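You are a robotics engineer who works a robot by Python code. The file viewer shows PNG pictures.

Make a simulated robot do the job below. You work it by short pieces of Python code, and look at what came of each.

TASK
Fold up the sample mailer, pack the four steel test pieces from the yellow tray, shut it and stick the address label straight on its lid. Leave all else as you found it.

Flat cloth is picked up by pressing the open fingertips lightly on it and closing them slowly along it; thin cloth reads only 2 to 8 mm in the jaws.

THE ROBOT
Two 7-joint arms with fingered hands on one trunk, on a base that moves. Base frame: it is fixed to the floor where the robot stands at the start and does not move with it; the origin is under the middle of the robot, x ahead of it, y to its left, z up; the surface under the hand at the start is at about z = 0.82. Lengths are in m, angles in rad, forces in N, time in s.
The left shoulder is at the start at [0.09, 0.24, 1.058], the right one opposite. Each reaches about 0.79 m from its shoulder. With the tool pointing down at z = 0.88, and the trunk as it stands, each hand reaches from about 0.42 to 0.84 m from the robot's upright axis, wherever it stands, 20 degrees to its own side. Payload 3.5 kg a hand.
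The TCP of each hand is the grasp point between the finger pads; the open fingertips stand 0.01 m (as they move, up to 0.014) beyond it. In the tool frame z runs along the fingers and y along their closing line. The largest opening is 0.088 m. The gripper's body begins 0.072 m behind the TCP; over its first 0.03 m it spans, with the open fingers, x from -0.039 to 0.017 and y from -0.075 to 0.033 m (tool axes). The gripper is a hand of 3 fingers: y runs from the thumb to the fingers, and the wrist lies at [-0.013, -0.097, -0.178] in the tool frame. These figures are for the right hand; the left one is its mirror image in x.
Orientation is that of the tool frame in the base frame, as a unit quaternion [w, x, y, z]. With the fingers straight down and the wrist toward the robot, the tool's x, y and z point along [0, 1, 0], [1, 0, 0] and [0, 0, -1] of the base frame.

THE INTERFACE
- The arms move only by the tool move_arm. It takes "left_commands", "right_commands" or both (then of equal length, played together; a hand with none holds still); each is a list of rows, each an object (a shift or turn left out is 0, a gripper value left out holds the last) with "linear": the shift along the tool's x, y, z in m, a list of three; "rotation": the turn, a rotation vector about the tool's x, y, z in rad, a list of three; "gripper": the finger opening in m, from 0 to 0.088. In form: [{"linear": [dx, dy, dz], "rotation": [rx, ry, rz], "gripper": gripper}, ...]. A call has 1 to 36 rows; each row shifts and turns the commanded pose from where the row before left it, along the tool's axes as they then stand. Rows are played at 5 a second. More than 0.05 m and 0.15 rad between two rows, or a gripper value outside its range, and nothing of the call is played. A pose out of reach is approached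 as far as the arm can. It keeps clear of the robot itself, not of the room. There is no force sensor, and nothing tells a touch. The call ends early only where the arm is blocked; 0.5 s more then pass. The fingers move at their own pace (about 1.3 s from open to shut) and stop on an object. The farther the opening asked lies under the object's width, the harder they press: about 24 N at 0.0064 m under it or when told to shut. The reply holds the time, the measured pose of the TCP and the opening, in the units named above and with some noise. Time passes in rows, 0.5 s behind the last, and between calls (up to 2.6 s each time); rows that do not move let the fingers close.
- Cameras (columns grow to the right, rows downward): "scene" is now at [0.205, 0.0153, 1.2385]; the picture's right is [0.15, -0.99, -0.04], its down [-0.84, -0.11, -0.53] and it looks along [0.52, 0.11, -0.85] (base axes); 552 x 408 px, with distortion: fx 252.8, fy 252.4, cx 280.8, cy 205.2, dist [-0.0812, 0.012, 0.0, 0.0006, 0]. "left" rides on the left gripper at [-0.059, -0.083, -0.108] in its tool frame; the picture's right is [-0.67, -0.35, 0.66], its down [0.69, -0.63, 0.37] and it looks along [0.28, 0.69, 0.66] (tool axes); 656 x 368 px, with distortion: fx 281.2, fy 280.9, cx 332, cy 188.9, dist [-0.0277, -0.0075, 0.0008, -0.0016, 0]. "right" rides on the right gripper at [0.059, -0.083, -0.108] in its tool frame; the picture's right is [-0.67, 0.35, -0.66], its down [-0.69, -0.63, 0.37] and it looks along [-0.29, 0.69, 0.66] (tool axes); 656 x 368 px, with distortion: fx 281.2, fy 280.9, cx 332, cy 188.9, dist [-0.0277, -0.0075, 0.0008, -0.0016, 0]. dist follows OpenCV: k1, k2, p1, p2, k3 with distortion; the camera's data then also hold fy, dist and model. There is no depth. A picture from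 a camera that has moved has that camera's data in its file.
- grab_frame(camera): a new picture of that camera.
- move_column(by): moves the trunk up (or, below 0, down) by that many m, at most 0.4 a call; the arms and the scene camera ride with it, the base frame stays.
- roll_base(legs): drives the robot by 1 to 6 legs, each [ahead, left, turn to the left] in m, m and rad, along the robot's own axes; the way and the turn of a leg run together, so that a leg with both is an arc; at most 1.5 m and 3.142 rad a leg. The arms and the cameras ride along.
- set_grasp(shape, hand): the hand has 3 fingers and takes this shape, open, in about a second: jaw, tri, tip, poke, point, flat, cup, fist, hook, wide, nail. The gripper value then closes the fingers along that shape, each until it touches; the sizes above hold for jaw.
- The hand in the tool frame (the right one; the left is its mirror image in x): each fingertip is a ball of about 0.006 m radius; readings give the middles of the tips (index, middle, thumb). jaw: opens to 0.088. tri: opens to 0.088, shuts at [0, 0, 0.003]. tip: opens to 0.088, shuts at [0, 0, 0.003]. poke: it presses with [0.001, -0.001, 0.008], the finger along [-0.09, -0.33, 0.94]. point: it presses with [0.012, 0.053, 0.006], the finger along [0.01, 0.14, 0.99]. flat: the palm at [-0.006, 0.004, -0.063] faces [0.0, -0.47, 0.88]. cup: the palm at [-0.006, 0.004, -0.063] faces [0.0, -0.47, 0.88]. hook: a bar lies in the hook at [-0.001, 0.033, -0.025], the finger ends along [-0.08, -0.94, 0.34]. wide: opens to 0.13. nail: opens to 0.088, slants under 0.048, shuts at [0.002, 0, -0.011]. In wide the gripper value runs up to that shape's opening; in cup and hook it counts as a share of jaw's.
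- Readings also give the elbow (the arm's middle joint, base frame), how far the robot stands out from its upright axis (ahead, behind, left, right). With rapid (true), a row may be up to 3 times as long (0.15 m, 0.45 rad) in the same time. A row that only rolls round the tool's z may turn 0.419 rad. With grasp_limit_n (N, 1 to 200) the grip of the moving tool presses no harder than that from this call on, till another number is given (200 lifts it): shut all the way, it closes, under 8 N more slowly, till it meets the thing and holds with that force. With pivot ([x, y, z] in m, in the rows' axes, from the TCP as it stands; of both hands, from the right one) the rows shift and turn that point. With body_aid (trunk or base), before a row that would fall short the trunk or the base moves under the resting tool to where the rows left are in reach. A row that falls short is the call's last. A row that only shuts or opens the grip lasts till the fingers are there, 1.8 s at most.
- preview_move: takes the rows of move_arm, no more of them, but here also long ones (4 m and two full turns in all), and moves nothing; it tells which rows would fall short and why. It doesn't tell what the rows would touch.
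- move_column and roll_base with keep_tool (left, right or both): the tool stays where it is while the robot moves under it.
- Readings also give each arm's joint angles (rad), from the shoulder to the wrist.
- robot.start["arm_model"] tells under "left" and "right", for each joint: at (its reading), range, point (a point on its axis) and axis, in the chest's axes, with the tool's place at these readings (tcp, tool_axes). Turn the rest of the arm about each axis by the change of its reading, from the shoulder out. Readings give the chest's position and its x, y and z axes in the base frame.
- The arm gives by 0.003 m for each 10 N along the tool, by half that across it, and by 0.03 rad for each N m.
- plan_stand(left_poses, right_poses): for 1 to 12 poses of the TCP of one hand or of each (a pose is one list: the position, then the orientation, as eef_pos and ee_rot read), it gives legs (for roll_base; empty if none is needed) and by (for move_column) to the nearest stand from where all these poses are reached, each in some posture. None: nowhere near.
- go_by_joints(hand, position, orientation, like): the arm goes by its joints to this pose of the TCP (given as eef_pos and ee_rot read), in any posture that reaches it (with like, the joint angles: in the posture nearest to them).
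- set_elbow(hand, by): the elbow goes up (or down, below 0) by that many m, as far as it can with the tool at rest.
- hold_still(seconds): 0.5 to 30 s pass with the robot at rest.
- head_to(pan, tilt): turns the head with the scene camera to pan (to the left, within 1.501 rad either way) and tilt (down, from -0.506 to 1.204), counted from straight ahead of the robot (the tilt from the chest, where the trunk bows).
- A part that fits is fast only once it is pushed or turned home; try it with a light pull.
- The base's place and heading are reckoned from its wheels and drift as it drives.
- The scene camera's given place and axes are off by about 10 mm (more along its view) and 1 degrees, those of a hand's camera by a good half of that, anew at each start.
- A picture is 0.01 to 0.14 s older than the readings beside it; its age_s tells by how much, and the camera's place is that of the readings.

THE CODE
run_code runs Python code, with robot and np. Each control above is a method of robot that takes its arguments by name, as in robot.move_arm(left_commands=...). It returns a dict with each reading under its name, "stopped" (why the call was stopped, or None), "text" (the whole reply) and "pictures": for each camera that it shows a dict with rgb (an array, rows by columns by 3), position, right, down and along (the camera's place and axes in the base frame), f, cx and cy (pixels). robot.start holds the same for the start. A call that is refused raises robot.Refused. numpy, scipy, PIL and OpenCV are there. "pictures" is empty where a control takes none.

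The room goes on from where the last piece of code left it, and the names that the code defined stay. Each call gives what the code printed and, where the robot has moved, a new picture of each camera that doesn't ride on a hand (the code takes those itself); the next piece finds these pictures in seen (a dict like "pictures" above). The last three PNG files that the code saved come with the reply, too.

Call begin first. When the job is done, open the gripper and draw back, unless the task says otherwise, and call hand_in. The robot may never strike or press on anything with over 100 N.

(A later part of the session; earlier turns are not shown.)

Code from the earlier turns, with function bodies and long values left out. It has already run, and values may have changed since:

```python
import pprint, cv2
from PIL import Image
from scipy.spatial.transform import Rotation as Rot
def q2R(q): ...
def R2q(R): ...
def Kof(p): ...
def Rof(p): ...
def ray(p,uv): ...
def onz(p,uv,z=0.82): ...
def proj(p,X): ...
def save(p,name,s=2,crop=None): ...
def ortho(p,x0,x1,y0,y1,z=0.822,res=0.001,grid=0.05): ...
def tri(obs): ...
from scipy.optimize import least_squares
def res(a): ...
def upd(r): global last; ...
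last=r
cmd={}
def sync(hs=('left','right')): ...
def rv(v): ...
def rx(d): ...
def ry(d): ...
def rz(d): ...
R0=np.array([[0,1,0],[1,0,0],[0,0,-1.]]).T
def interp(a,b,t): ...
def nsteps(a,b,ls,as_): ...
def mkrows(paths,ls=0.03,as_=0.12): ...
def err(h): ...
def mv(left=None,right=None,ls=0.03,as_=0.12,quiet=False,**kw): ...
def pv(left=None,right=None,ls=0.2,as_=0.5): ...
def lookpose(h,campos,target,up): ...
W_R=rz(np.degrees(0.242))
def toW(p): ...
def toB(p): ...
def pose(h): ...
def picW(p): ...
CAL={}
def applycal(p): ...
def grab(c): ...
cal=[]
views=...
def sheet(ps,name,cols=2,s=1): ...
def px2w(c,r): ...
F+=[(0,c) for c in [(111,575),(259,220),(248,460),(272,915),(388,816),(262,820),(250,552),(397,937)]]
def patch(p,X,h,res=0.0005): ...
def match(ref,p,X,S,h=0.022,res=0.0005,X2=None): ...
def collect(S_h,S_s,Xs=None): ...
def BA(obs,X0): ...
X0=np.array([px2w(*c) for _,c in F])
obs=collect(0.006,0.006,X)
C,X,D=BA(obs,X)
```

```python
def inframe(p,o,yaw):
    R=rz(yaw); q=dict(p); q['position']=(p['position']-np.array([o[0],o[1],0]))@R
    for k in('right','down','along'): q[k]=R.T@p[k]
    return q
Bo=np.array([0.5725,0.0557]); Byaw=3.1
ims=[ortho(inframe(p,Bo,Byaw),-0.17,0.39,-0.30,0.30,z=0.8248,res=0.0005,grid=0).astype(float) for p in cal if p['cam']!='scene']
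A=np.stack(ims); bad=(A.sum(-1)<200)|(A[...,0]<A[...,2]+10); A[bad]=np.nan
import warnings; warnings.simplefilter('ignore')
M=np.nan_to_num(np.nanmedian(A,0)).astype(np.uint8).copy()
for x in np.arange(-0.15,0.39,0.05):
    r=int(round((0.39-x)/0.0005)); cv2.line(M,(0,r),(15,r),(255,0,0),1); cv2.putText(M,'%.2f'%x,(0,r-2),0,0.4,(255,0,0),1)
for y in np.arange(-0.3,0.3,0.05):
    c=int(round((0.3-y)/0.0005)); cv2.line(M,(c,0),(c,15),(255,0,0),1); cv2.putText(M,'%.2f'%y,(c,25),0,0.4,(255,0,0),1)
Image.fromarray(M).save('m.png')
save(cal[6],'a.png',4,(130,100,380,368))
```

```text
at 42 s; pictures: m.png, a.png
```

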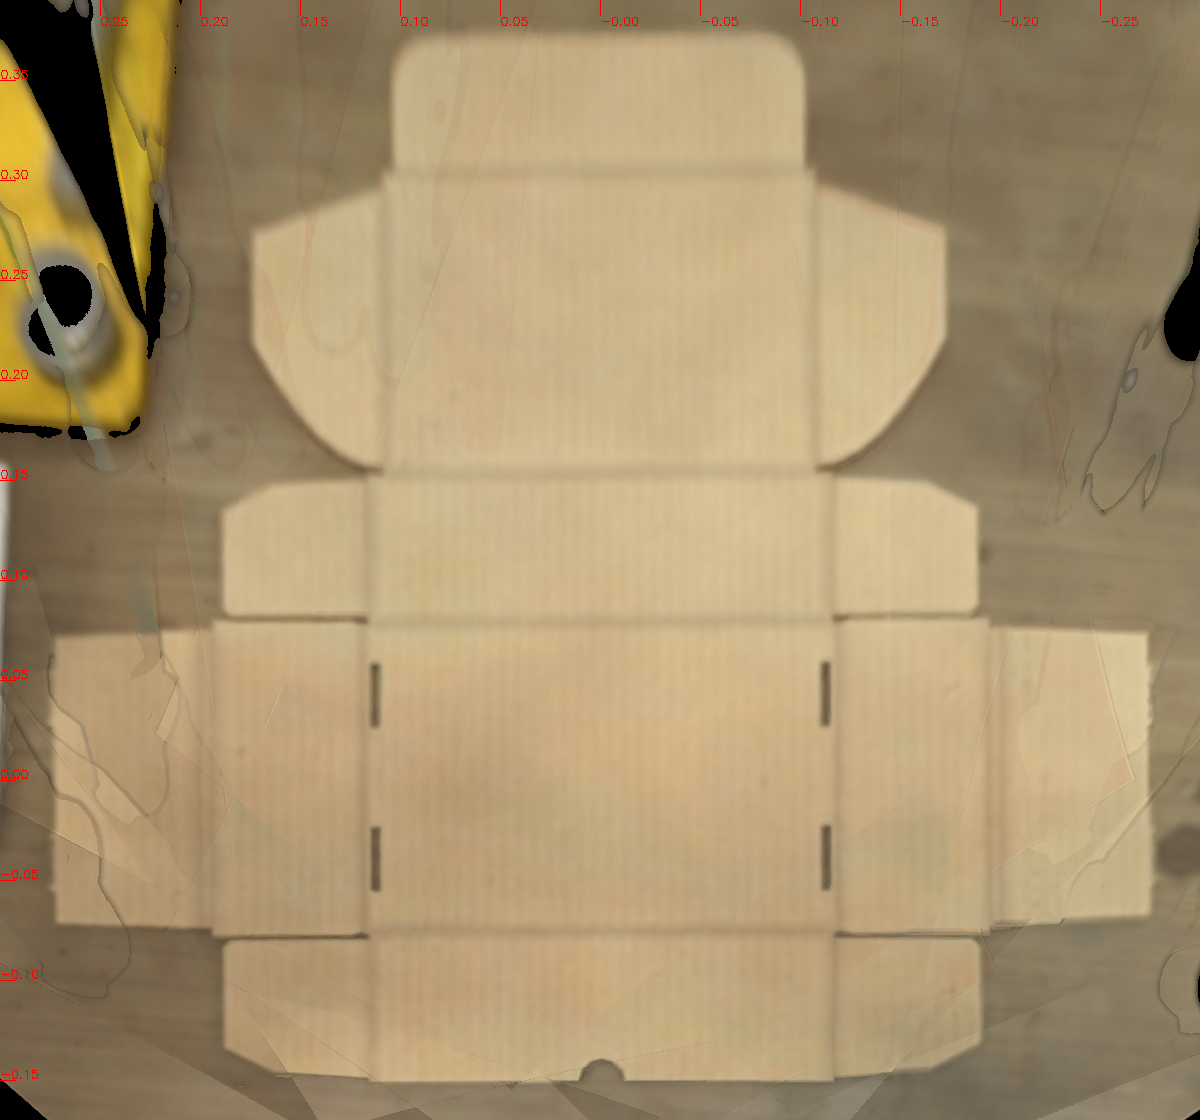

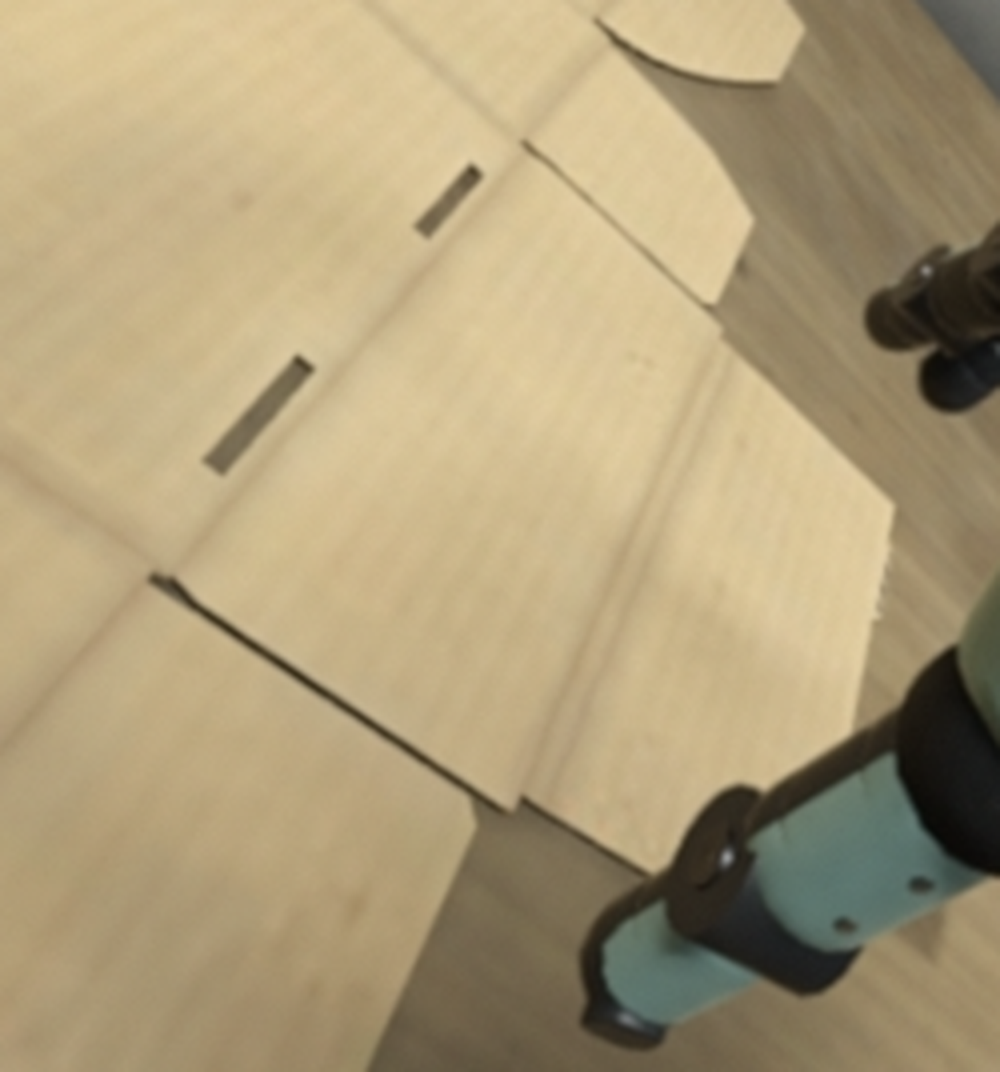

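```python
def shape(h,s):
    r=upd(robot.set_grasp(shape=s,hand=h)); return r
def grip(h,w,**kw):
    return mv(**{h:(None,None,w)},**kw)
mv(left=(np.array([0.52,0.17,1.00]),rz(-10)@R0),right=(np.array([0.55,-0.03,1.03]),R0))
upd(robot.head_to(pan=0.0,tilt=0.65))
shape('right','nail')
ims=[]
for w in (0.088,0.045,0.02,0.0):
    grip('right',w); print(w,last['right_fingertips'])
    a=grab('left'); b=grab('right'); ims+=[a,b]
sheet(ims,'a.png')
```

```text
left at [0.5206 0.1704 1.0007] err mm [0.6 0.4 0.7] deg [ 0.2 -0.3  0.1] grip 0.0876
right at [ 0.5517 -0.0301  1.0258] err mm [ 1.7 -0.1 -4.2] deg [-0.3  0.4 -0.1] grip 0.0876
right at [ 0.5516 -0.0302  1.0258] err mm [ 1.6 -0.2 -4.2] deg [-0.3  0.4 -0.1] grip 0.0857
0.088 [[-0.0006, 0.0474, 0.002], [-0.0073, -0.0034, -0.0391], [0.0001, -0.0496, 0.0012]]
right at [ 0.5516 -0.0302  1.0258] err mm [ 1.6 -0.2 -4.2] deg [-0.3  0.4 -0.1] grip 0.0428
0.045 [[0.0008, 0.027, -0.0118], [-0.0076, -0.0033, -0.0399], [-0.0003, -0.0281, -0.0111]]
right at [ 0.5516 -0.0302  1.0258] err mm [ 1.6 -0.2 -4.2] deg [-0.3  0.4 -0.1] grip 0.0189
0.02 [[0.0018, 0.0137, -0.0108], [-0.0081, -0.0034, -0.0389], [0.0009, -0.0155, -0.0119]]
right at [ 0.5516 -0.0302  1.0258] err mm [ 1.6 -0.2 -4.2] deg [-0.3  0.4 -0.1] grip 0.0
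0.0 [[0.003, 0.0033, -0.0099], [-0.0062, -0.0035, -0.0398], [0.0022, -0.0054, -0.0105]]
at 50 s; pictures: scene, a.png
```

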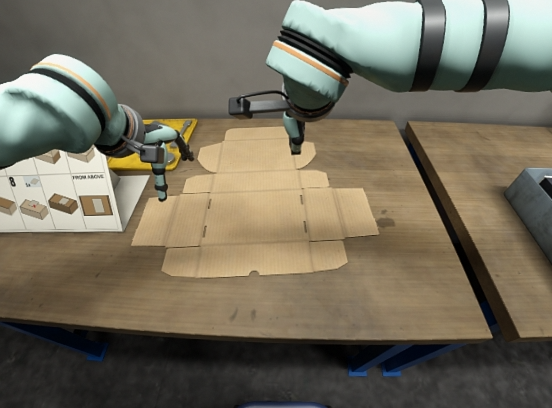

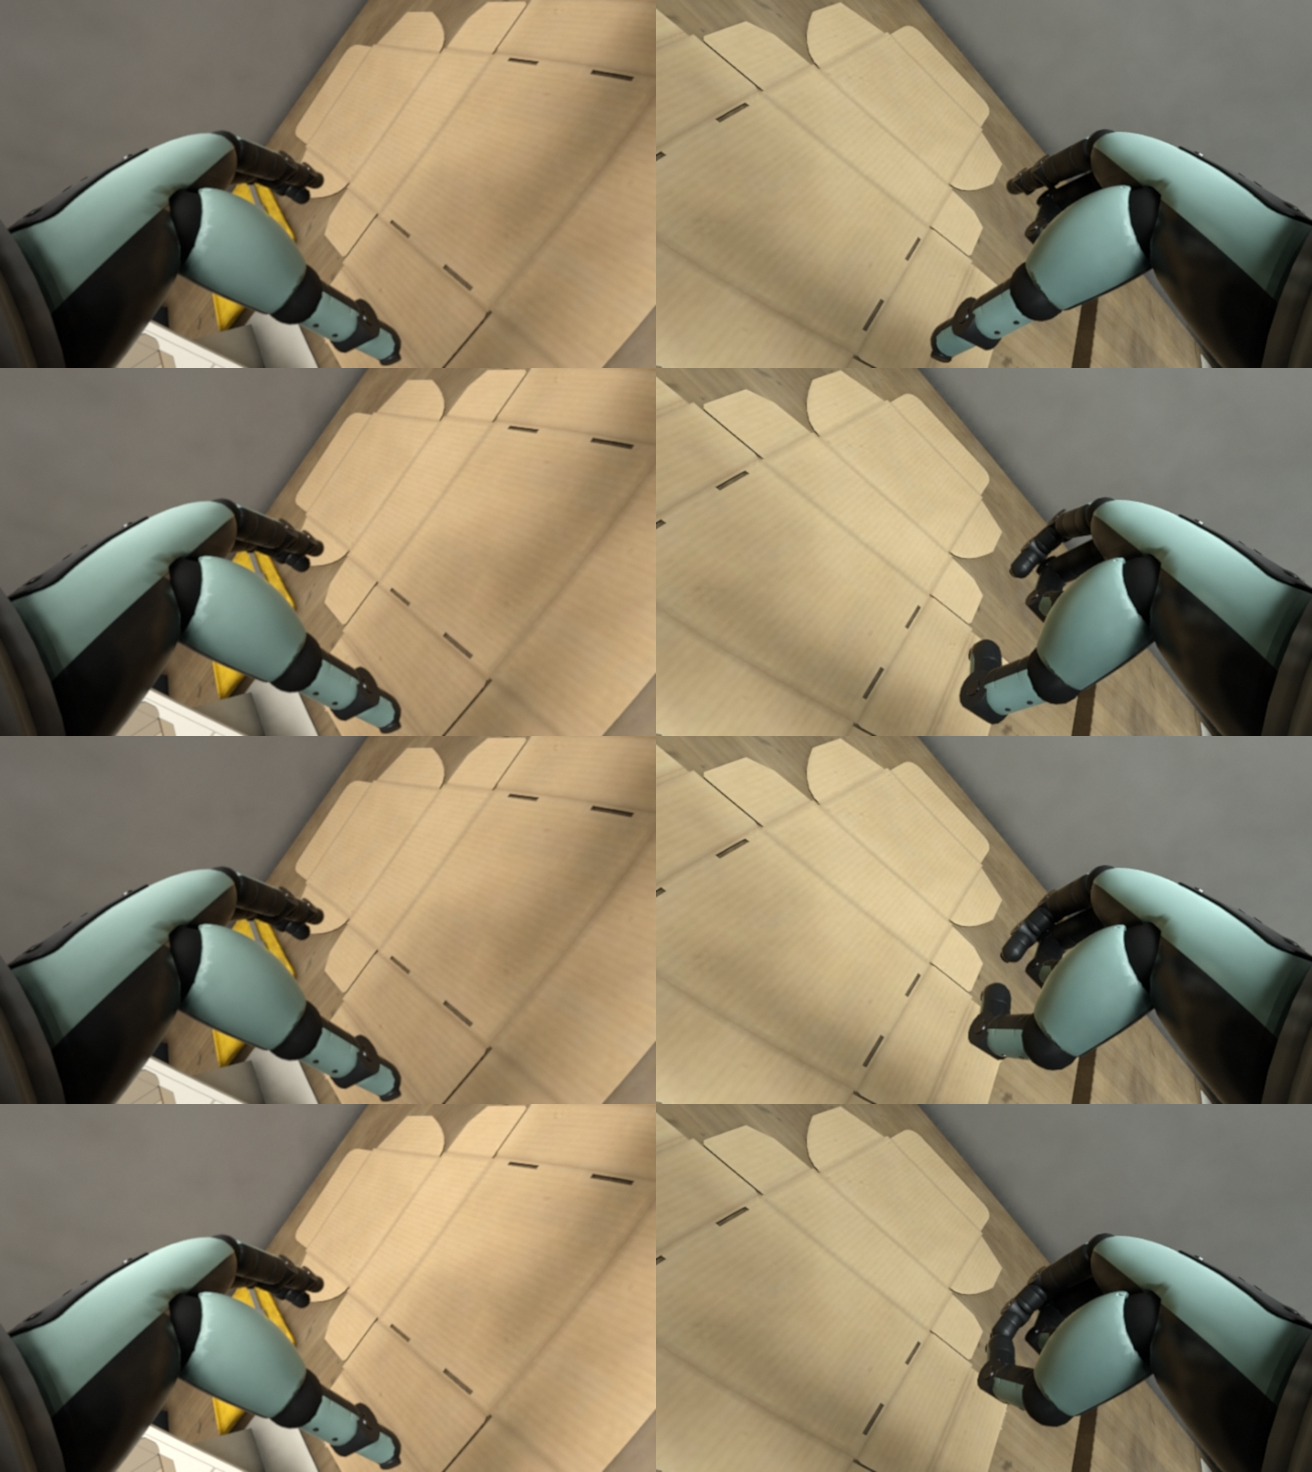

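```python
AM=robot.start['arm_model']
def chest():
    return toW(last['chest position']), W_R.T@np.array(last['chest axes']).T
def fk(h,q,ch=None):
    m=AM[h]; cp,cR=ch or chest(); R=np.eye(3); t=np.zeros(3); pts=[]; axs=[]
    for i in range(7):
        a=np.array(m['axis'][i]); a=a/np.linalg.norm(a); p=np.array(m['point'][i])
        pts.append(cR@(R@p+t)+cp); axs.append(cR@R@a)
        Ri=rv(a*(q[i]-m['at'][i])); t=R@(p-Ri@p)+t; R=R@Ri
    return cR@(R@np.array(m['tcp'])+t)+cp, cR@R@np.array(m['tool_axes']).T, np.array(pts), np.array(axs)
for h in('left','right'):
    P,R,pts,_=fk(h,last[h+'_joint angles']); print(h,last[h+'_joint angles'],P-pose(h)[0],np.abs(R-pose(h)[1]).max()); print(pts, toW(last[h+'_elbow']))
print(last['trunk travel left (down, up)'],chest())
mv(left=(np.array([0.52,0.20,0.94]),rz(-35)@R0),right=(np.array([0.55,0.02,0.87]),R0))
ims=[]
for w in (0.045,0.02):
    grip('right',w)
    a=grab('left'); ims+=[a]
sheet(ims,'a.png',1,2)
for h in('left','right'): print(h,last[h+'_joint angles'])
```

```text
left [1.576, 1.293, -1.019, 2.135, 1.71, -1.62, 1.559] [-0.0021 -0.0022  0.0037] 0.0032277436243603845
[[0.079  0.1688 1.0838]
 [0.1024 0.2303 1.0982]
 [0.1552 0.3027 1.1099]
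 [0.3008 0.4542 1.1432]
 [0.3582 0.3791 1.1593]
 [0.4245 0.1976 1.1801]
 [0.4574 0.192  1.1363]] [0.2988 0.4547 1.142 ]
right [2.15, 0.841, -1.546, 1.796, -2.255, 1.576, -2.129] [-0.003  -0.001   0.0038] 0.003050608067722436
[[ 0.08   -0.1772  1.0836]
 [ 0.1027 -0.2355  1.1089]
 [ 0.1776 -0.2672  1.1481]
 [ 0.3643 -0.3149  1.2384]
 [ 0.4102 -0.2307  1.2366]
 [ 0.4524 -0.0432  1.2077]
 [ 0.4853 -0.0433  1.1636]] [ 0.362  -0.314   1.2388]
[-0.17, 0.285] (array([ 0.0438, -0.0032,  1.0909]), array([[ 0.9767, -0.0028,  0.2144],
       [ 0.0026,  1.    ,  0.0012],
       [-0.2144, -0.0007,  0.9767]]))
left at [0.5218 0.2015 0.9393] err mm [ 1.8  1.5 -0.7] deg [ 0.1 -0.1  0.2] grip 0.0876
right at [0.5497 0.0198 0.8669] err mm [-0.3 -0.2 -3.1] deg [-0.3  0.4  0.1] grip 0.0
right at [0.55   0.0199 0.867 ] err mm [-0.  -0.1 -3. ] deg [-0.3  0.4  0.1] grip 0.0446
right at [0.55   0.0199 0.867 ] err mm [-0.  -0.1 -3. ] deg [-0.3  0.4  0.1] grip 0.0212
left [1.269, 1.384, -0.902, 2.073, 1.7, -1.206, 0.775]
right [1.916, 0.574, -1.681, 1.717, -2.529, 1.45, -1.817]
at 54 s; pictures: scene, a.png
```

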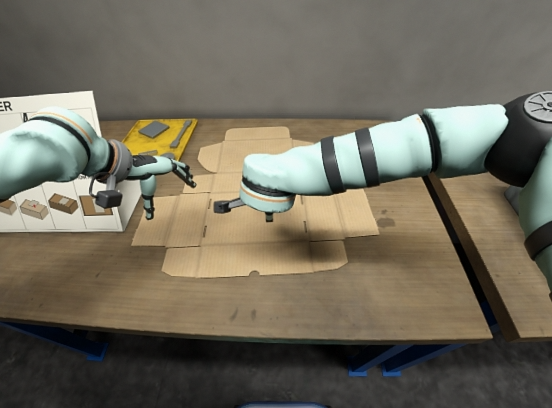

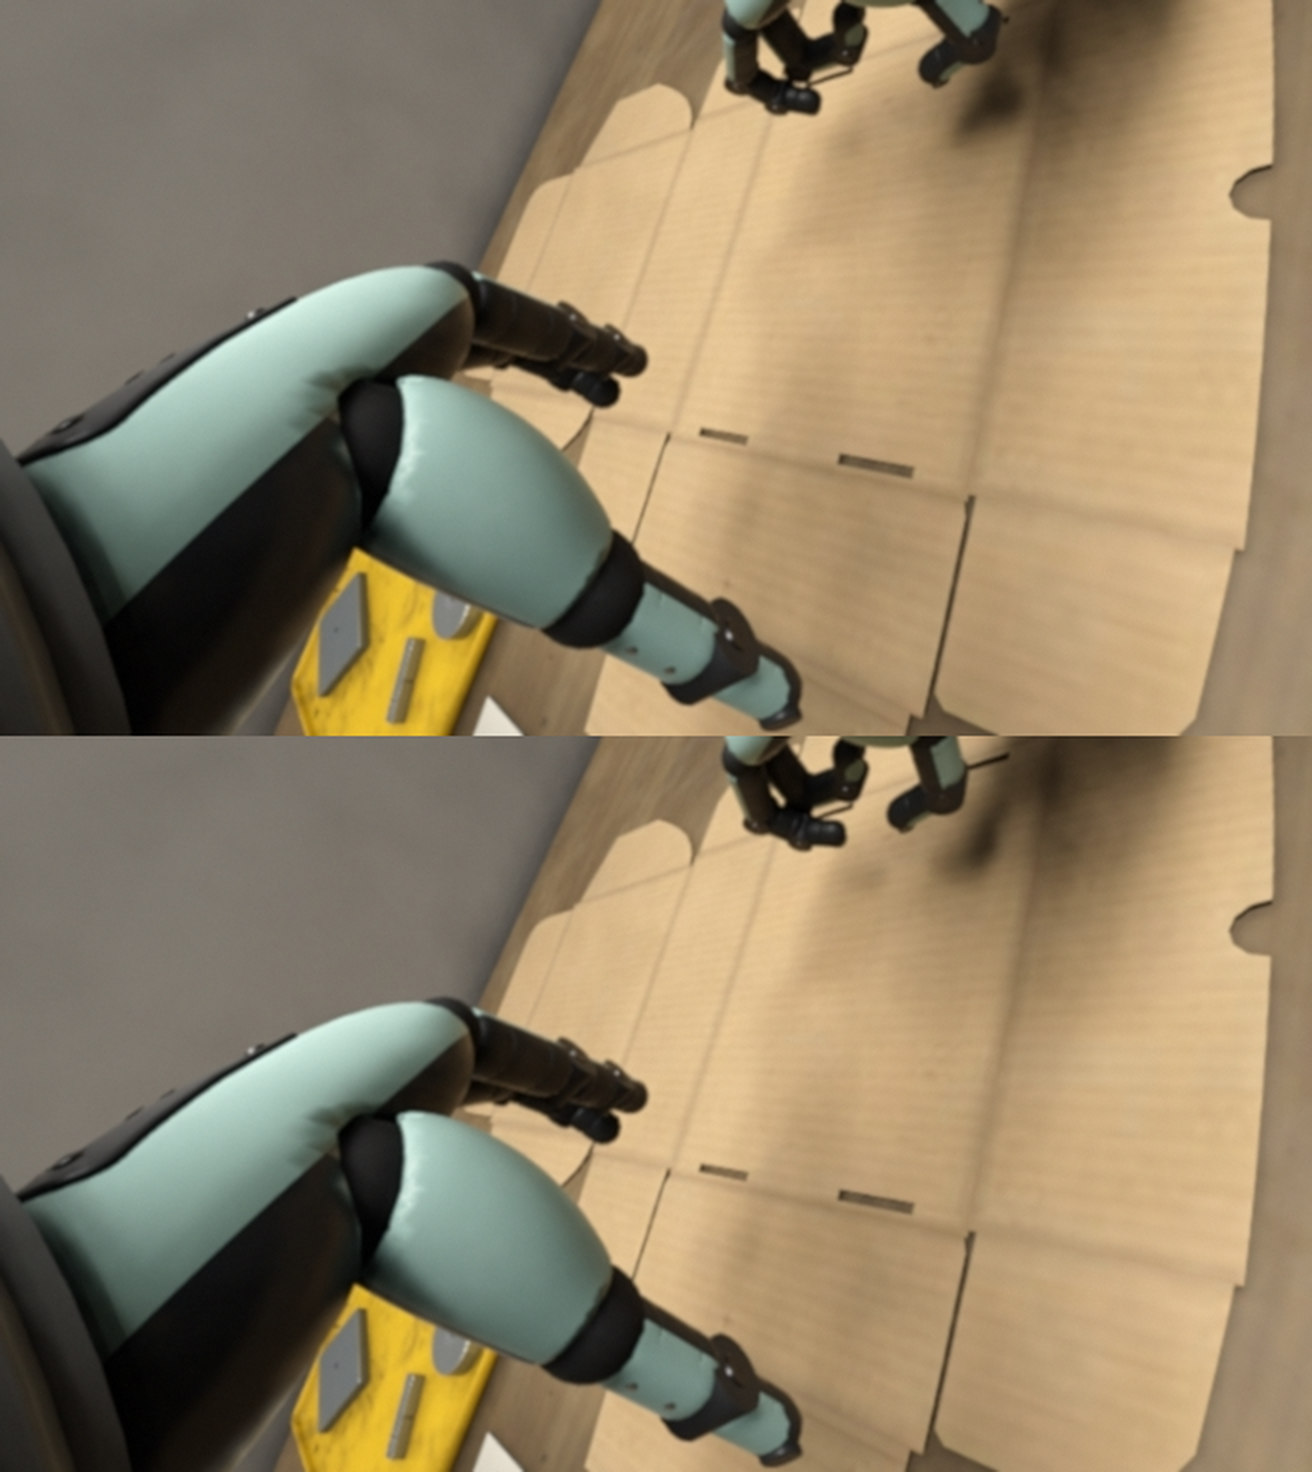

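```python
def go(left=None,right=None,fix=True,**kw):
    # free-air move: starts from the measured pose, then trims the rest error
    hs=[h for h,w in(('left',left),('right',right)) if w is not None]
    sync(hs); q=kw.pop('quiet',False)
    ok=mv(left=left,right=right,quiet=True,**kw)
    if ok and fix:
        tg={h:cmd[h] for h in hs}
        if any(np.linalg.norm(err(h)[0])>0.001 or np.linalg.norm(err(h)[1])>0.6 for h in hs):
            sync(hs); ok=mv(**tg,quiet=True)
    if not q:
        for h in hs:
            e=err(h); print(h,'at',pose(h)[0],'err mm',np.round(e[0]*1000,1),'deg',np.round(e[1],1),'grip',last[h+'_gripper_width'])
    return ok
def tips(h):
    P,R=pose(h); return P+np.array(last[h+'_fingertips'])@R.T
go(right=[(np.array([0.55,-0.02,0.92]),R0),(np.array([0.55,-0.14,0.93]),rz(20)@R0)])
go(left=[(np.array([0.575,0.12,0.90]),rz(-10)@R0),(np.array([0.575,0.12,0.842]),rz(-10)@R0)])
for z in np.arange(0.840,0.8285,-0.0015):
    mv(left=(np.array([0.575,0.12,z]),None),quiet=True); print(round(z,4),pose('left')[0],err('left')[1],tips('left')[:,2])
for z in (0.8295,0.8295,0.831,0.833,0.835,0.838):
    mv(left=(np.array([0.575,0.12,z]),None),quiet=True); print(round(z,4),pose('left')[0],err('left')[1],tips('left')[:,2])
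```

```text
right at [ 0.5505 -0.1415  0.9299] err mm [ 0.5 -1.5 -0.1] deg [ 0.  -0.2 -0.2] grip 0.0214
left at [0.5741 0.1199 0.8428] err mm [-0.9 -0.1  0.8] deg [-0.2  0.3  0.4] grip 0.0876
0.84 [0.5742 0.1198 0.8397] [-0.1541  0.4467  0.2686] [0.8376 0.8358 0.8395]
0.8385 [0.5759 0.12   0.8409] [-0.1541  0.4467  0.2686] [0.8388 0.837  0.8407]
0.837 [0.5751 0.1203 0.8379] [-0.1541  0.4467  0.2686] [0.8358 0.834  0.8377]
0.8355 [0.5742 0.1197 0.8366] [-0.1541  0.4467  0.2686] [0.8345 0.8327 0.8364]
0.834 [0.5751 0.1205 0.8355] [-0.1541  0.4467  0.2686] [0.8334 0.8316 0.8353]
0.8325 [0.5734 0.1197 0.8338] [-0.1541  0.4467  0.2686] [0.8317 0.8299 0.8336]
0.831 [0.5748 0.1199 0.8326] [-0.154   0.4464  0.1848] [0.8305 0.8287 0.8324]
0.8295 [0.5747 0.1197 0.8322] [-0.1921 -0.1251  0.4306] [0.8305 0.8288 0.8315]
0.8295 [0.5747 0.1196 0.8321] [-0.1921 -0.1251  0.4306] [0.8304 0.8287 0.8314]
0.8295 [0.5747 0.1196 0.8321] [-0.1921 -0.1251  0.4306] [0.8304 0.8287 0.8314]
0.831 [0.5746 0.1196 0.8322] [-0.1921 -0.1251  0.4306] [0.8305 0.8288 0.8315]
0.833 [0.5742 0.1216 0.8332] [-0.2211  0.1296  0.1066] [0.8313 0.8295 0.8327]
0.835 [0.5749 0.1207 0.8366] [-0.2211  0.1296  0.1066] [0.8347 0.8344 0.8361]
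0.838 [0.5746 0.1205 0.8385] [-0.2211  0.1296  0.1066] [0.8366 0.8363 0.838 ]
at 68 s; pictures: scene
```

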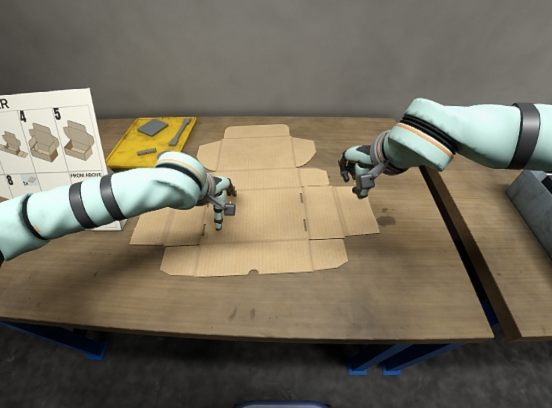

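```python
LIM=np.array(AM['left']['range'])
def ik(h,P,R,q0,ch=None,w=0.0):
    ch=ch or chest(); q=np.array(q0,float)
    for it in range(60):
        p,r,pts,ax=fk(h,q,ch)
        e=np.r_[P-p,0.3*Rot.from_matrix(R@r.T).as_rotvec()]
        if np.linalg.norm(e)<2e-4: break
        J=np.r_[np.cross(ax,p-pts).T,0.3*ax.T]
        dq=J.T@np.linalg.solve(J@J.T+1e-4*np.eye(6),e)
        free=~(((q<=LIM[:,0]+0.03)&(dq<0))|((q>=LIM[:,1]-0.03)&(dq>0)))
        if not free.all():
            J=J*free; dq=J.T@np.linalg.solve(J@J.T+1e-4*np.eye(6),e)
        m=np.abs(dq).max()
        if m>0.4: dq*=0.4/m
        q=np.clip(q+dq,LIM[:,0]+0.03,LIM[:,1]-0.03)
    return q,np.linalg.norm(e),pts
def iks(h,P,R,n=40,show=6):
    rng=np.random.default_rng(0); out=[]
    for k in range(n):
        q,e,pts=ik(h,np.array(P),R,rng.uniform(LIM[:,0],LIM[:,1]))
        if e<1e-3: out.append((np.minimum(q-LIM[:,0],LIM[:,1]-q).min(),q,pts[3]))
    out.sort(key=lambda o:-o[0])
    for m,q,el in out[:show]: print('  m %.2f'%m,np.round(q,2),'elbow',np.round(el,2))
    return out
def pvs(**kw):
    t=pv(**kw)['text']; t='\n'.join(l for l in t.split('\n') if 'fingertips at the last' not in l); return t[:330]
print(last['right_joint angles'])
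for yaw in (45,60,90,-45,-90):
    print(yaw,pvs(right=(np.array([0.59,-0.2,0.84]),rz(yaw)@R0),ls=0.05,as_=0.2))
    iks('right',[0.59,-0.2,0.84],rz(yaw)@R0,20,3)
print(pvs(right=(np.array([0.45,-0.0,0.83]),ry(-8)@R0),ls=0.05,as_=0.2))
```

```text
[1.89, 1.218, -1.621, 2.023, -2.239, 1.066, -2.356]
45 right hand would fall short: row 3 (row 3: joint 7 at its end (1 is at the shoulder); short by 0.022 m and 0.087 rad; another posture of the arm reaches the last pose; with body_aid the robot looks for a place from which the rows are in reach)
  m 0.51 [ 0.86  0.11  0.33  1.65  1.27 -2.28  0.15] elbow [ 0.3  -0.25  0.85]
  m 0.37 [ 0.88  0.8  -0.38  1.66 -2.49  1.54  2.53] elbow [ 0.29 -0.42  0.93]
  m 0.36 [ 0.93 -0.04  0.51  1.66  1.14 -2.39  0.06] elbow [ 0.3  -0.2   0.86]
60 right hand would fall short: row 3, 4 (row 3: joint 7 at its end (1 is at the shoulder); short by 0.022 m and 0.14 rad; another posture of the arm reaches the last pose; with body_aid the robot looks for a place from which the rows are in reach)
  m 0.65 [ 1.1   1.02 -0.78  1.55 -1.93  1.23  2.36] elbow [ 0.31 -0.44  1.01]
  m 0.56 [ 0.93  0.8  -0.4   1.54 -2.3   1.57  2.19] elbow [ 0.3  -0.41  0.94]
  m 0.52 [ 0.9   0.21  0.28  1.54  1.51 -2.34  0.03] elbow [ 0.31 -0.27  0.87]
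90 right hand would fall short: row 3, 4, 5, 6, 7 (row 3: joint 7 at its end (1 is at the shoulder); short by 0.01 m and 0.105 rad; another posture of the arm reaches the last pose; with body_aid the robot looks for a place from which the rows are in reach)
  m 1.19 [ 1.25  0.95 -0.92  1.26 -1.67  1.51  1.57] elbow [ 0.34 -0.42  1.02]
  m 0.88 [ 1.13  0.83 -0.63  1.25 -1.98  1.72  1.52] elbow [ 0.34 -0.4   0.98]
  m 0.57 [ 1.83  1.   -1.99  1.26 -0.65  1.05  1.32] elbow [ 0.36 -0.39  1.15]
-45 every row is in reach
  m 0.42 [ 2.07  0.81 -2.15  1.71 -2.27  1.37 -1.31] elbow [ 0.38 -0.32  1.2 ]
  m 0.40 [ 2.08  0.8  -2.16  1.71 -2.26  1.36 -1.3 ] elbow [ 0.38 -0.32  1.2 ]
  m 0.32 [ 2.14  0.77 -2.24  1.71  1.67 -1.28  2.6 ] elbow [ 0.38 -0.31  1.21]
-90 every row is in reach
  m 0.31 [ 2.09  0.56 -2.26  1.32 -1.8   1.66 -1.1 ] elbow [ 0.39 -0.25  1.18]
  m 0.10 [ 1.14 -0.3   0.45  1.31 -0.19 -2.51  2.26] elbow [ 0.31 -0.11  0.91]
  m 0.10 [ 1.13 -0.27  0.41  1.31  0.96  2.57 -2.9 ] elbow [ 0.31 -0.12  0.91]
every row is in reach
at 68 s; pictures: scene
```

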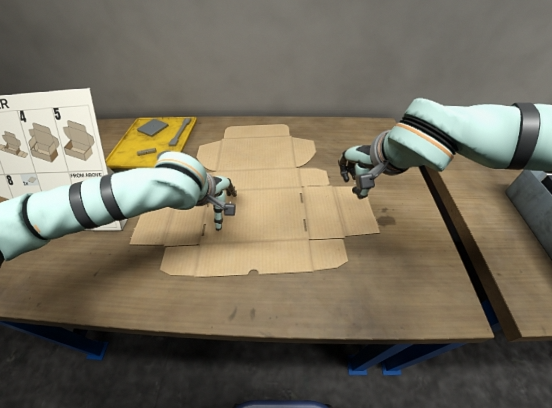

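```python
def gbj(h,P,R,like=None):
    kw={} if like is None else {'like':[float(x) for x in like]}
    r=upd(robot.go_by_joints(hand=h,position=toB(P).tolist(),orientation=R2q(W_R@R),**kw)); sync([h])
    print(h,pose(h)[0],last[h+'_joint angles'],'elbow',toW(last[h+'_elbow']))
go(right=(np.array([0.55,-0.22,1.08]),rz(20)@R0))
P=np.array([0.55,-0.22,1.08]); R=rz(20)@R0
q,e,pts=ik('right',P,R,[1.3,1.3,-0.9,2.0,1.7,-1.3,0.9]); print(q,e,pts[3])
gbj('right',P,R,q)
for yaw in (45,90,120,-45,-90):
    print(yaw,pvs(right=(np.array([0.59,-0.2,0.84]),rz(yaw)@R0),ls=0.05,as_=0.2))
print(pvs(right=(np.array([0.45,-0.0,0.83]),ry(-8)@R0),ls=0.05,as_=0.2))
```

```text
right at [ 0.5506 -0.219   1.0789] err mm [ 0.6  1.  -1.1] deg [ 0.2 -0.2 -0.3] grip 0.0211
[ 1.6369  1.3561 -0.878   1.8639  1.9957 -1.6309  1.0812] 6.029846452878271e-06 [ 0.2883 -0.4695  1.1569]
right [ 0.5507 -0.219   1.0789] [1.667, 1.381, -0.899, 1.883, 2.011, -1.625, 1.086] elbow [ 0.2846 -0.4698  1.1601]
45 every row is in reach
90 every row is in reach
120 every row is in reach
-45 every row is in reach
-90 every row is in reach
every row is in reach
at 74 s; pictures: scene
```

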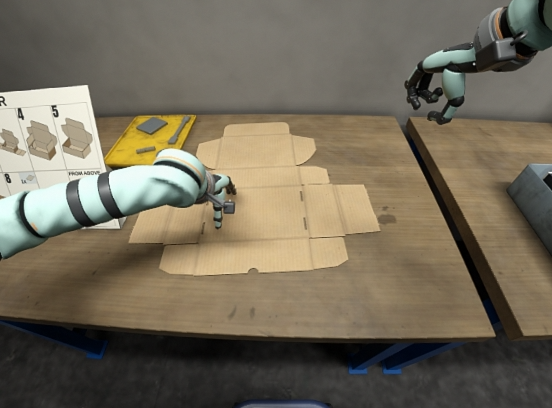

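```python
a_,b_=0.0775,0.1175; ZB=0.8245
box=dict(x=0.574,y=0.0553,yaw=3.2,z=ZB-0.0007,pitch=0,roll=0,F=0,B=0,L=0,T=0,FL=0,FR=0,BL=0,BR=0,DL=0,DR=0,SL=0,SR=0,IL=0,IR=0)
def child(par,o,d,ang):
    # frame: u outward from hinge, v along hinge, n inner normal
    R,t=par; d=np.array(d,float); n=np.array([0,0,1.]); v=np.cross(n,d); c,s=np.cos(np.radians(ang)),np.sin(np.radians(ang))
    Rl=np.stack([c*d+s*n,v,-s*d+c*n],1); return (R@Rl,t+R@np.array(o,float))
def frames(b):
    f={}; f['base']=(rz(b['yaw'])@ry(b['pitch'])@rx(b['roll']),np.array([b['x'],b['y'],b['z']]))
    f['F']=child(f['base'],[-a_,0,0],[-1,0,0],b['F']); f['B']=child(f['base'],[a_,0,0],[1,0,0],b['B'])
    f['L']=child(f['B'],[0.0755,0,0],[1,0,0],b['L']); f['T']=child(f['L'],[0.1495,0,0],[1,0,0],b['T'])
    for k,s in(('L',1),('R',-1)):
        f['F'+k]=child(f['F'],[0,-s*0.1155,0],[0,-s,0],b['F'+k]); f['B'+k]=child(f['B'],[0,s*0.1155,0],[0,s,0],b['B'+k])
        f['D'+k]=child(f['L'],[0,s*0.1075,0],[0,s,0],b['D'+k])
        f['S'+k]=child(f['base'],[0,s*b_,0],[0,s,0],b['S'+k])
        f['P'+k]=child(f['S'+k],[0.077,0,0],[1,0,0],b['I'+k]/2); f['I'+k]=child(f['P'+k],[0.006,0,0],[1,0,0],b['I'+k]/2)
    return f
ear=np.array([(0,0.002),(0.0735,0.003),(0.0735,0.056),(0.048,0.069),(0,0.072)])
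dust=np.array([(0,0.001),(0.012,0.003),(0.03,0.015),(0.05,0.04),(0.066,0.065),(0.066,0.12),(0,0.143)])
rect=lambda l,w:np.array([(0,-w),(l,-w),(l,w),(0,w)])
POLY={'base':np.array([(-a_,-b_),(a_,-b_),(a_,b_),(-a_,b_)]),'F':rect(0.0745,0.116),'B':rect(0.0755,0.116),'L':rect(0.1495,0.1075),
 'T':np.array([(0,-0.103),(0.055,-0.103),(0.065,-0.098),(0.0695,-0.088),(0.0695,0.088),(0.065,0.098),(0.055,0.103),(0,0.103)]),
 'FL':ear*[1,1],'FR':ear*[1,-1],'BL':ear*[1,-1],'BR':ear*[1,1],'DL':dust*[1,-1],'DR':dust*[1,1]}
for k in 'LR':
    POLY['S'+k]=rect(0.077,0.0785); POLY['I'+k]=np.array([(0,-0.075),(0.074,-0.0715),(0.074,0.0715),(0,0.075)])
def pt(b,k,u,v,n=0):
    R,t=frames(b)[k]; return t+R@np.array([u,v,n])
def polys(b):
    f=frames(b); o={k:f[k][1]+np.c_[P,np.zeros(len(P))]@f[k][0].T for k,P in POLY.items()}
    for i,(sx,sy) in enumerate([(1,1),(1,-1),(-1,1),(-1,-1)]):
        o['slot%d'%i]=f['base'][1]+np.array([[sx*0.025,sy*0.1125,0],[sx*0.057,sy*0.1125,0]])@f['base'][0].T
    return o
def drawline(im,p,A,B,s,col,n=8):
    X=A+(B-A)*np.linspace(0,1,n)[:,None]; c=(X-p['position'])@Rof(p)
    ok=(c[:,2]>0.02)&(np.hypot(c[:,0],c[:,1])<1.7*c[:,2]); uv=(proj(p,X)+0.5)*s-0.5
    for i in range(n-1):
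        if ok[i] and ok[i+1]: cv2.line(im,tuple(np.round(uv[i]*16).astype(int)),tuple(np.round(uv[i+1]*16).astype(int)),col,1,cv2.LINE_AA,4)
def overlay(p,b=None,s=2,keys=None):
    im=cv2.resize(p['rgb'],None,fx=s,fy=s,interpolation=cv2.INTER_CUBIC)
    if b is not None:
        for k,P in polys(b).items():
            if keys and k not in keys: continue
            for i in range(len(P)): drawline(im,p,P[i],P[(i+1)%len(P)],s,(255,0,0) if len(k)==1 else (0,0,255))
    return im
V={}
def look(cs=('scene','left','right'),b=None,keys=None):
    for c in cs:
        V[c]=grab(c); Image.fromarray(overlay(V[c],b,keys=keys)).save(c+'.png')
go(left=(np.array([0.574,0.10,0.842]),rz(3.2)@R0))
mv(left=(np.array([0.574,0.10,0.830]),None),ls=0.004); print(tips('left'))
mv(left=(np.array([0.574,0.01,0.830]),R0),ls=0.008); print(tips('left'))
box.update(x=0.574-0.0025,y=0.01-0.0447,yaw=0)
mv(left=(np.array([0.574,0.01,0.85]),R0),ls=0.008)
go(left=(np.array([0.53,0.12,1.0]),rz(-10)@R0),right=(np.array([0.53,-0.2,1.0]),rz(10)@R0))
look(b=box)
```

```text
left at [0.5742 0.1005 0.8427] err mm [0.2 0.5 0.7] deg [ 0.1 -0.1 -0.1] grip 0.0877
left at [0.5733 0.1007 0.8307] err mm [-0.7  0.7  0.7] deg [ 0.1 -0.1 -0.1] grip 0.0874
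[[0.6231 0.0987 0.829 ]
 [0.6233 0.1128 0.8288]
 [0.5236 0.0989 0.83  ]]
left at [0.575  0.0107 0.8324] err mm [1.  0.7 2.4] deg [ 0.1 -0.5  0.2] grip 0.088
[[0.6247 0.0061 0.831 ]
 [0.6245 0.0205 0.8288]
 [0.5252 0.0114 0.8314]]
left at [0.5734 0.0101 0.8501] err mm [-0.6  0.1  0.1] deg [ 0.1  0.4 -0.3] grip 0.0878
left at [0.5301 0.1191 0.9996] err mm [ 0.1 -0.9 -0.4] deg [ 0.2 -0.  -0.1] grip 0.0878
right at [ 0.5315 -0.2012  0.9996] err mm [ 1.5 -1.2 -0.4] deg [ 0.4 -0.4  0.2] grip 0.0211
at 83 s; pictures: scene, scene.png, left.png, right.png
```

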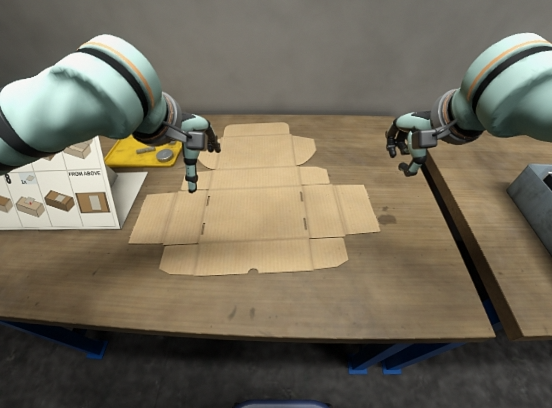

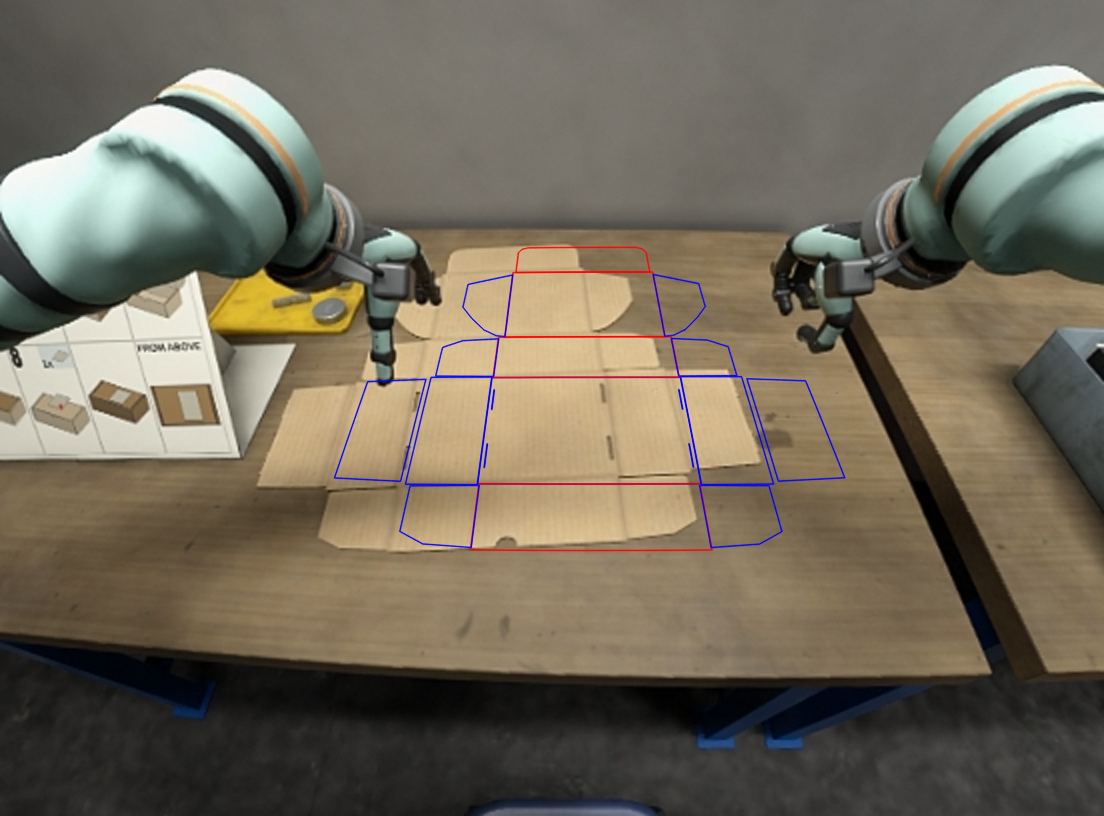

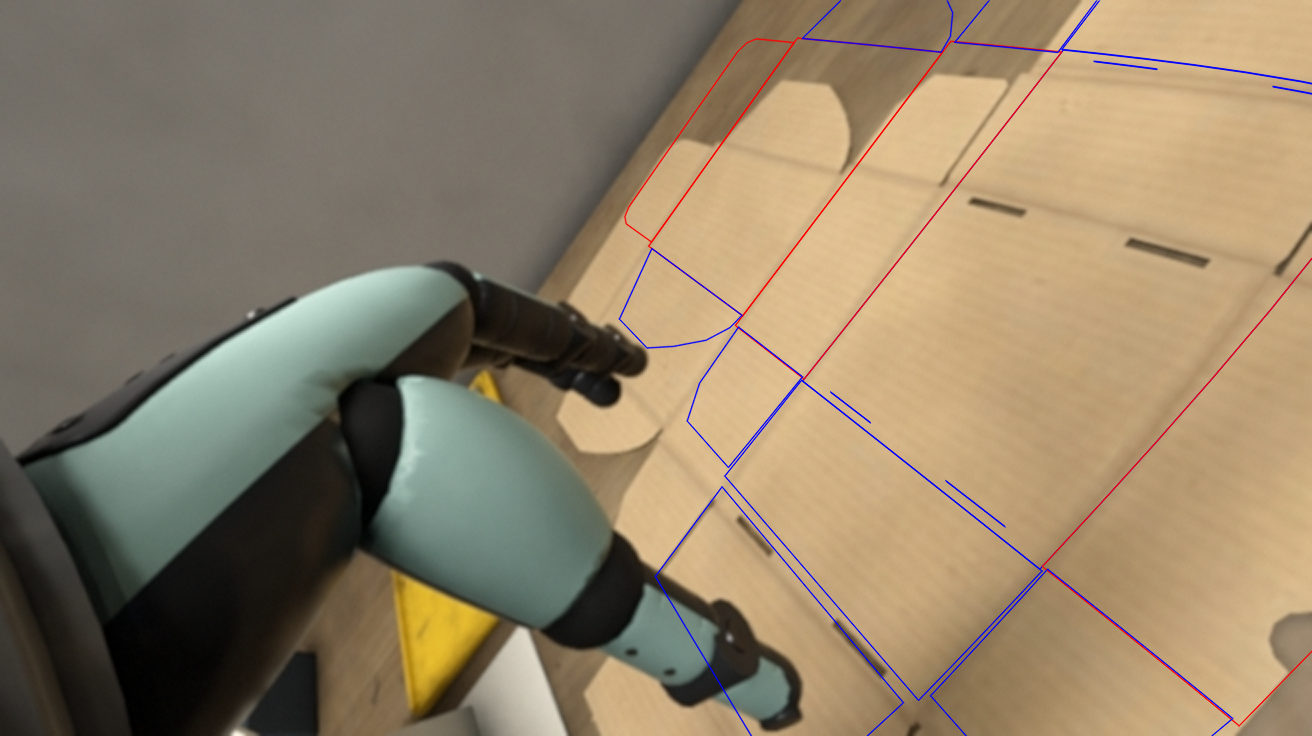

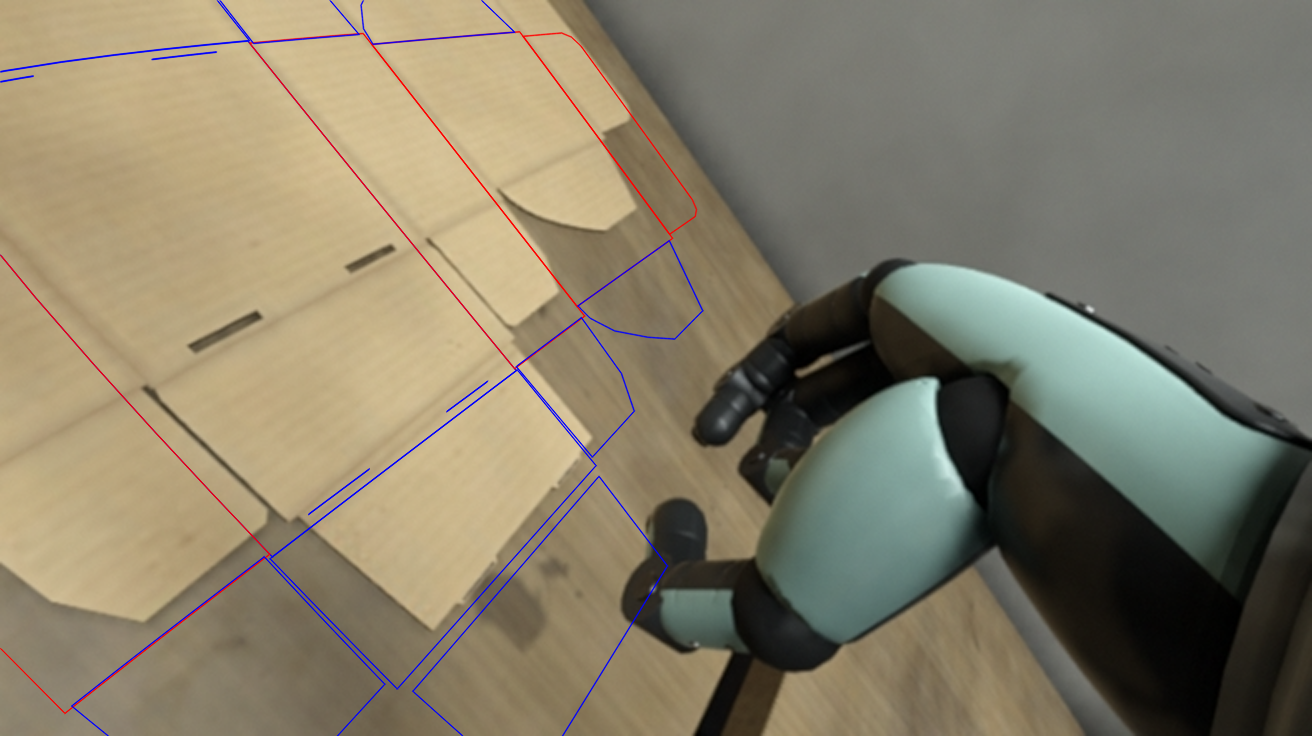

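```python
box.update(x=0.574,y=0.0553,yaw=3.2)
go(left=[(np.array([0.574,0.10,0.88]),rz(3.2)@R0),(np.array([0.574,0.10,0.838]),rz(3.2)@R0)])
for z in (0.833,0.831,0.829,0.827,0.825):
    mv(left=(np.array([0.574,0.10,z]),None),quiet=True); print(round(z,4),pose('left')[0],err('left')[1],tips('left')[:,2],last['left_gripper_width'],last['chest position'])
mv(left=(np.array([0.574,0.07,0.825]),None),ls=0.006); print(tips('left'))
look(b=box)
```

```text
left at [0.5746 0.1003 0.8387] err mm [0.6 0.3 0.7] deg [ 0.1 -0.2 -0.1] grip 0.0878
0.833 [0.574  0.1006 0.8323] [ 0.0581 -0.2495 -0.0721] [0.8307 0.8295 0.8315] 0.0878 [0.043, -0.3839, 1.0832]
0.831 [0.5738 0.1008 0.8318] [-0.0452 -0.484  -0.0721] [0.8304 0.8292 0.8308] 0.0875 [0.0408, -0.3842, 1.0838]
0.829 [0.5737 0.0998 0.8323] [ 0.0129 -0.734  -0.1403] [0.8311 0.8299 0.8311] 0.088 [0.0411, -0.3854, 1.0841]
0.827 [0.5736 0.0997 0.832 ] [ 0.071  -0.9832 -0.2324] [0.8311 0.8299 0.8305] 0.088 [0.0408, -0.3855, 1.0842]
0.825 [0.5739 0.0997 0.8309] [ 0.2022 -1.3209 -0.2324] [0.8302 0.8291 0.8291] 0.088 [0.0405, -0.3858, 1.0842]
left at [0.5738 0.0723 0.8294] err mm [-0.2  2.3  4.4] deg [ 0.3 -1.4  0.3] grip 0.088
[[0.6237 0.0705 0.8288]
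 [0.6249 0.0862 0.8279]
 [0.5236 0.0693 0.8277]]
at 89 s; pictures: scene, scene.png, left.png, right.png
```

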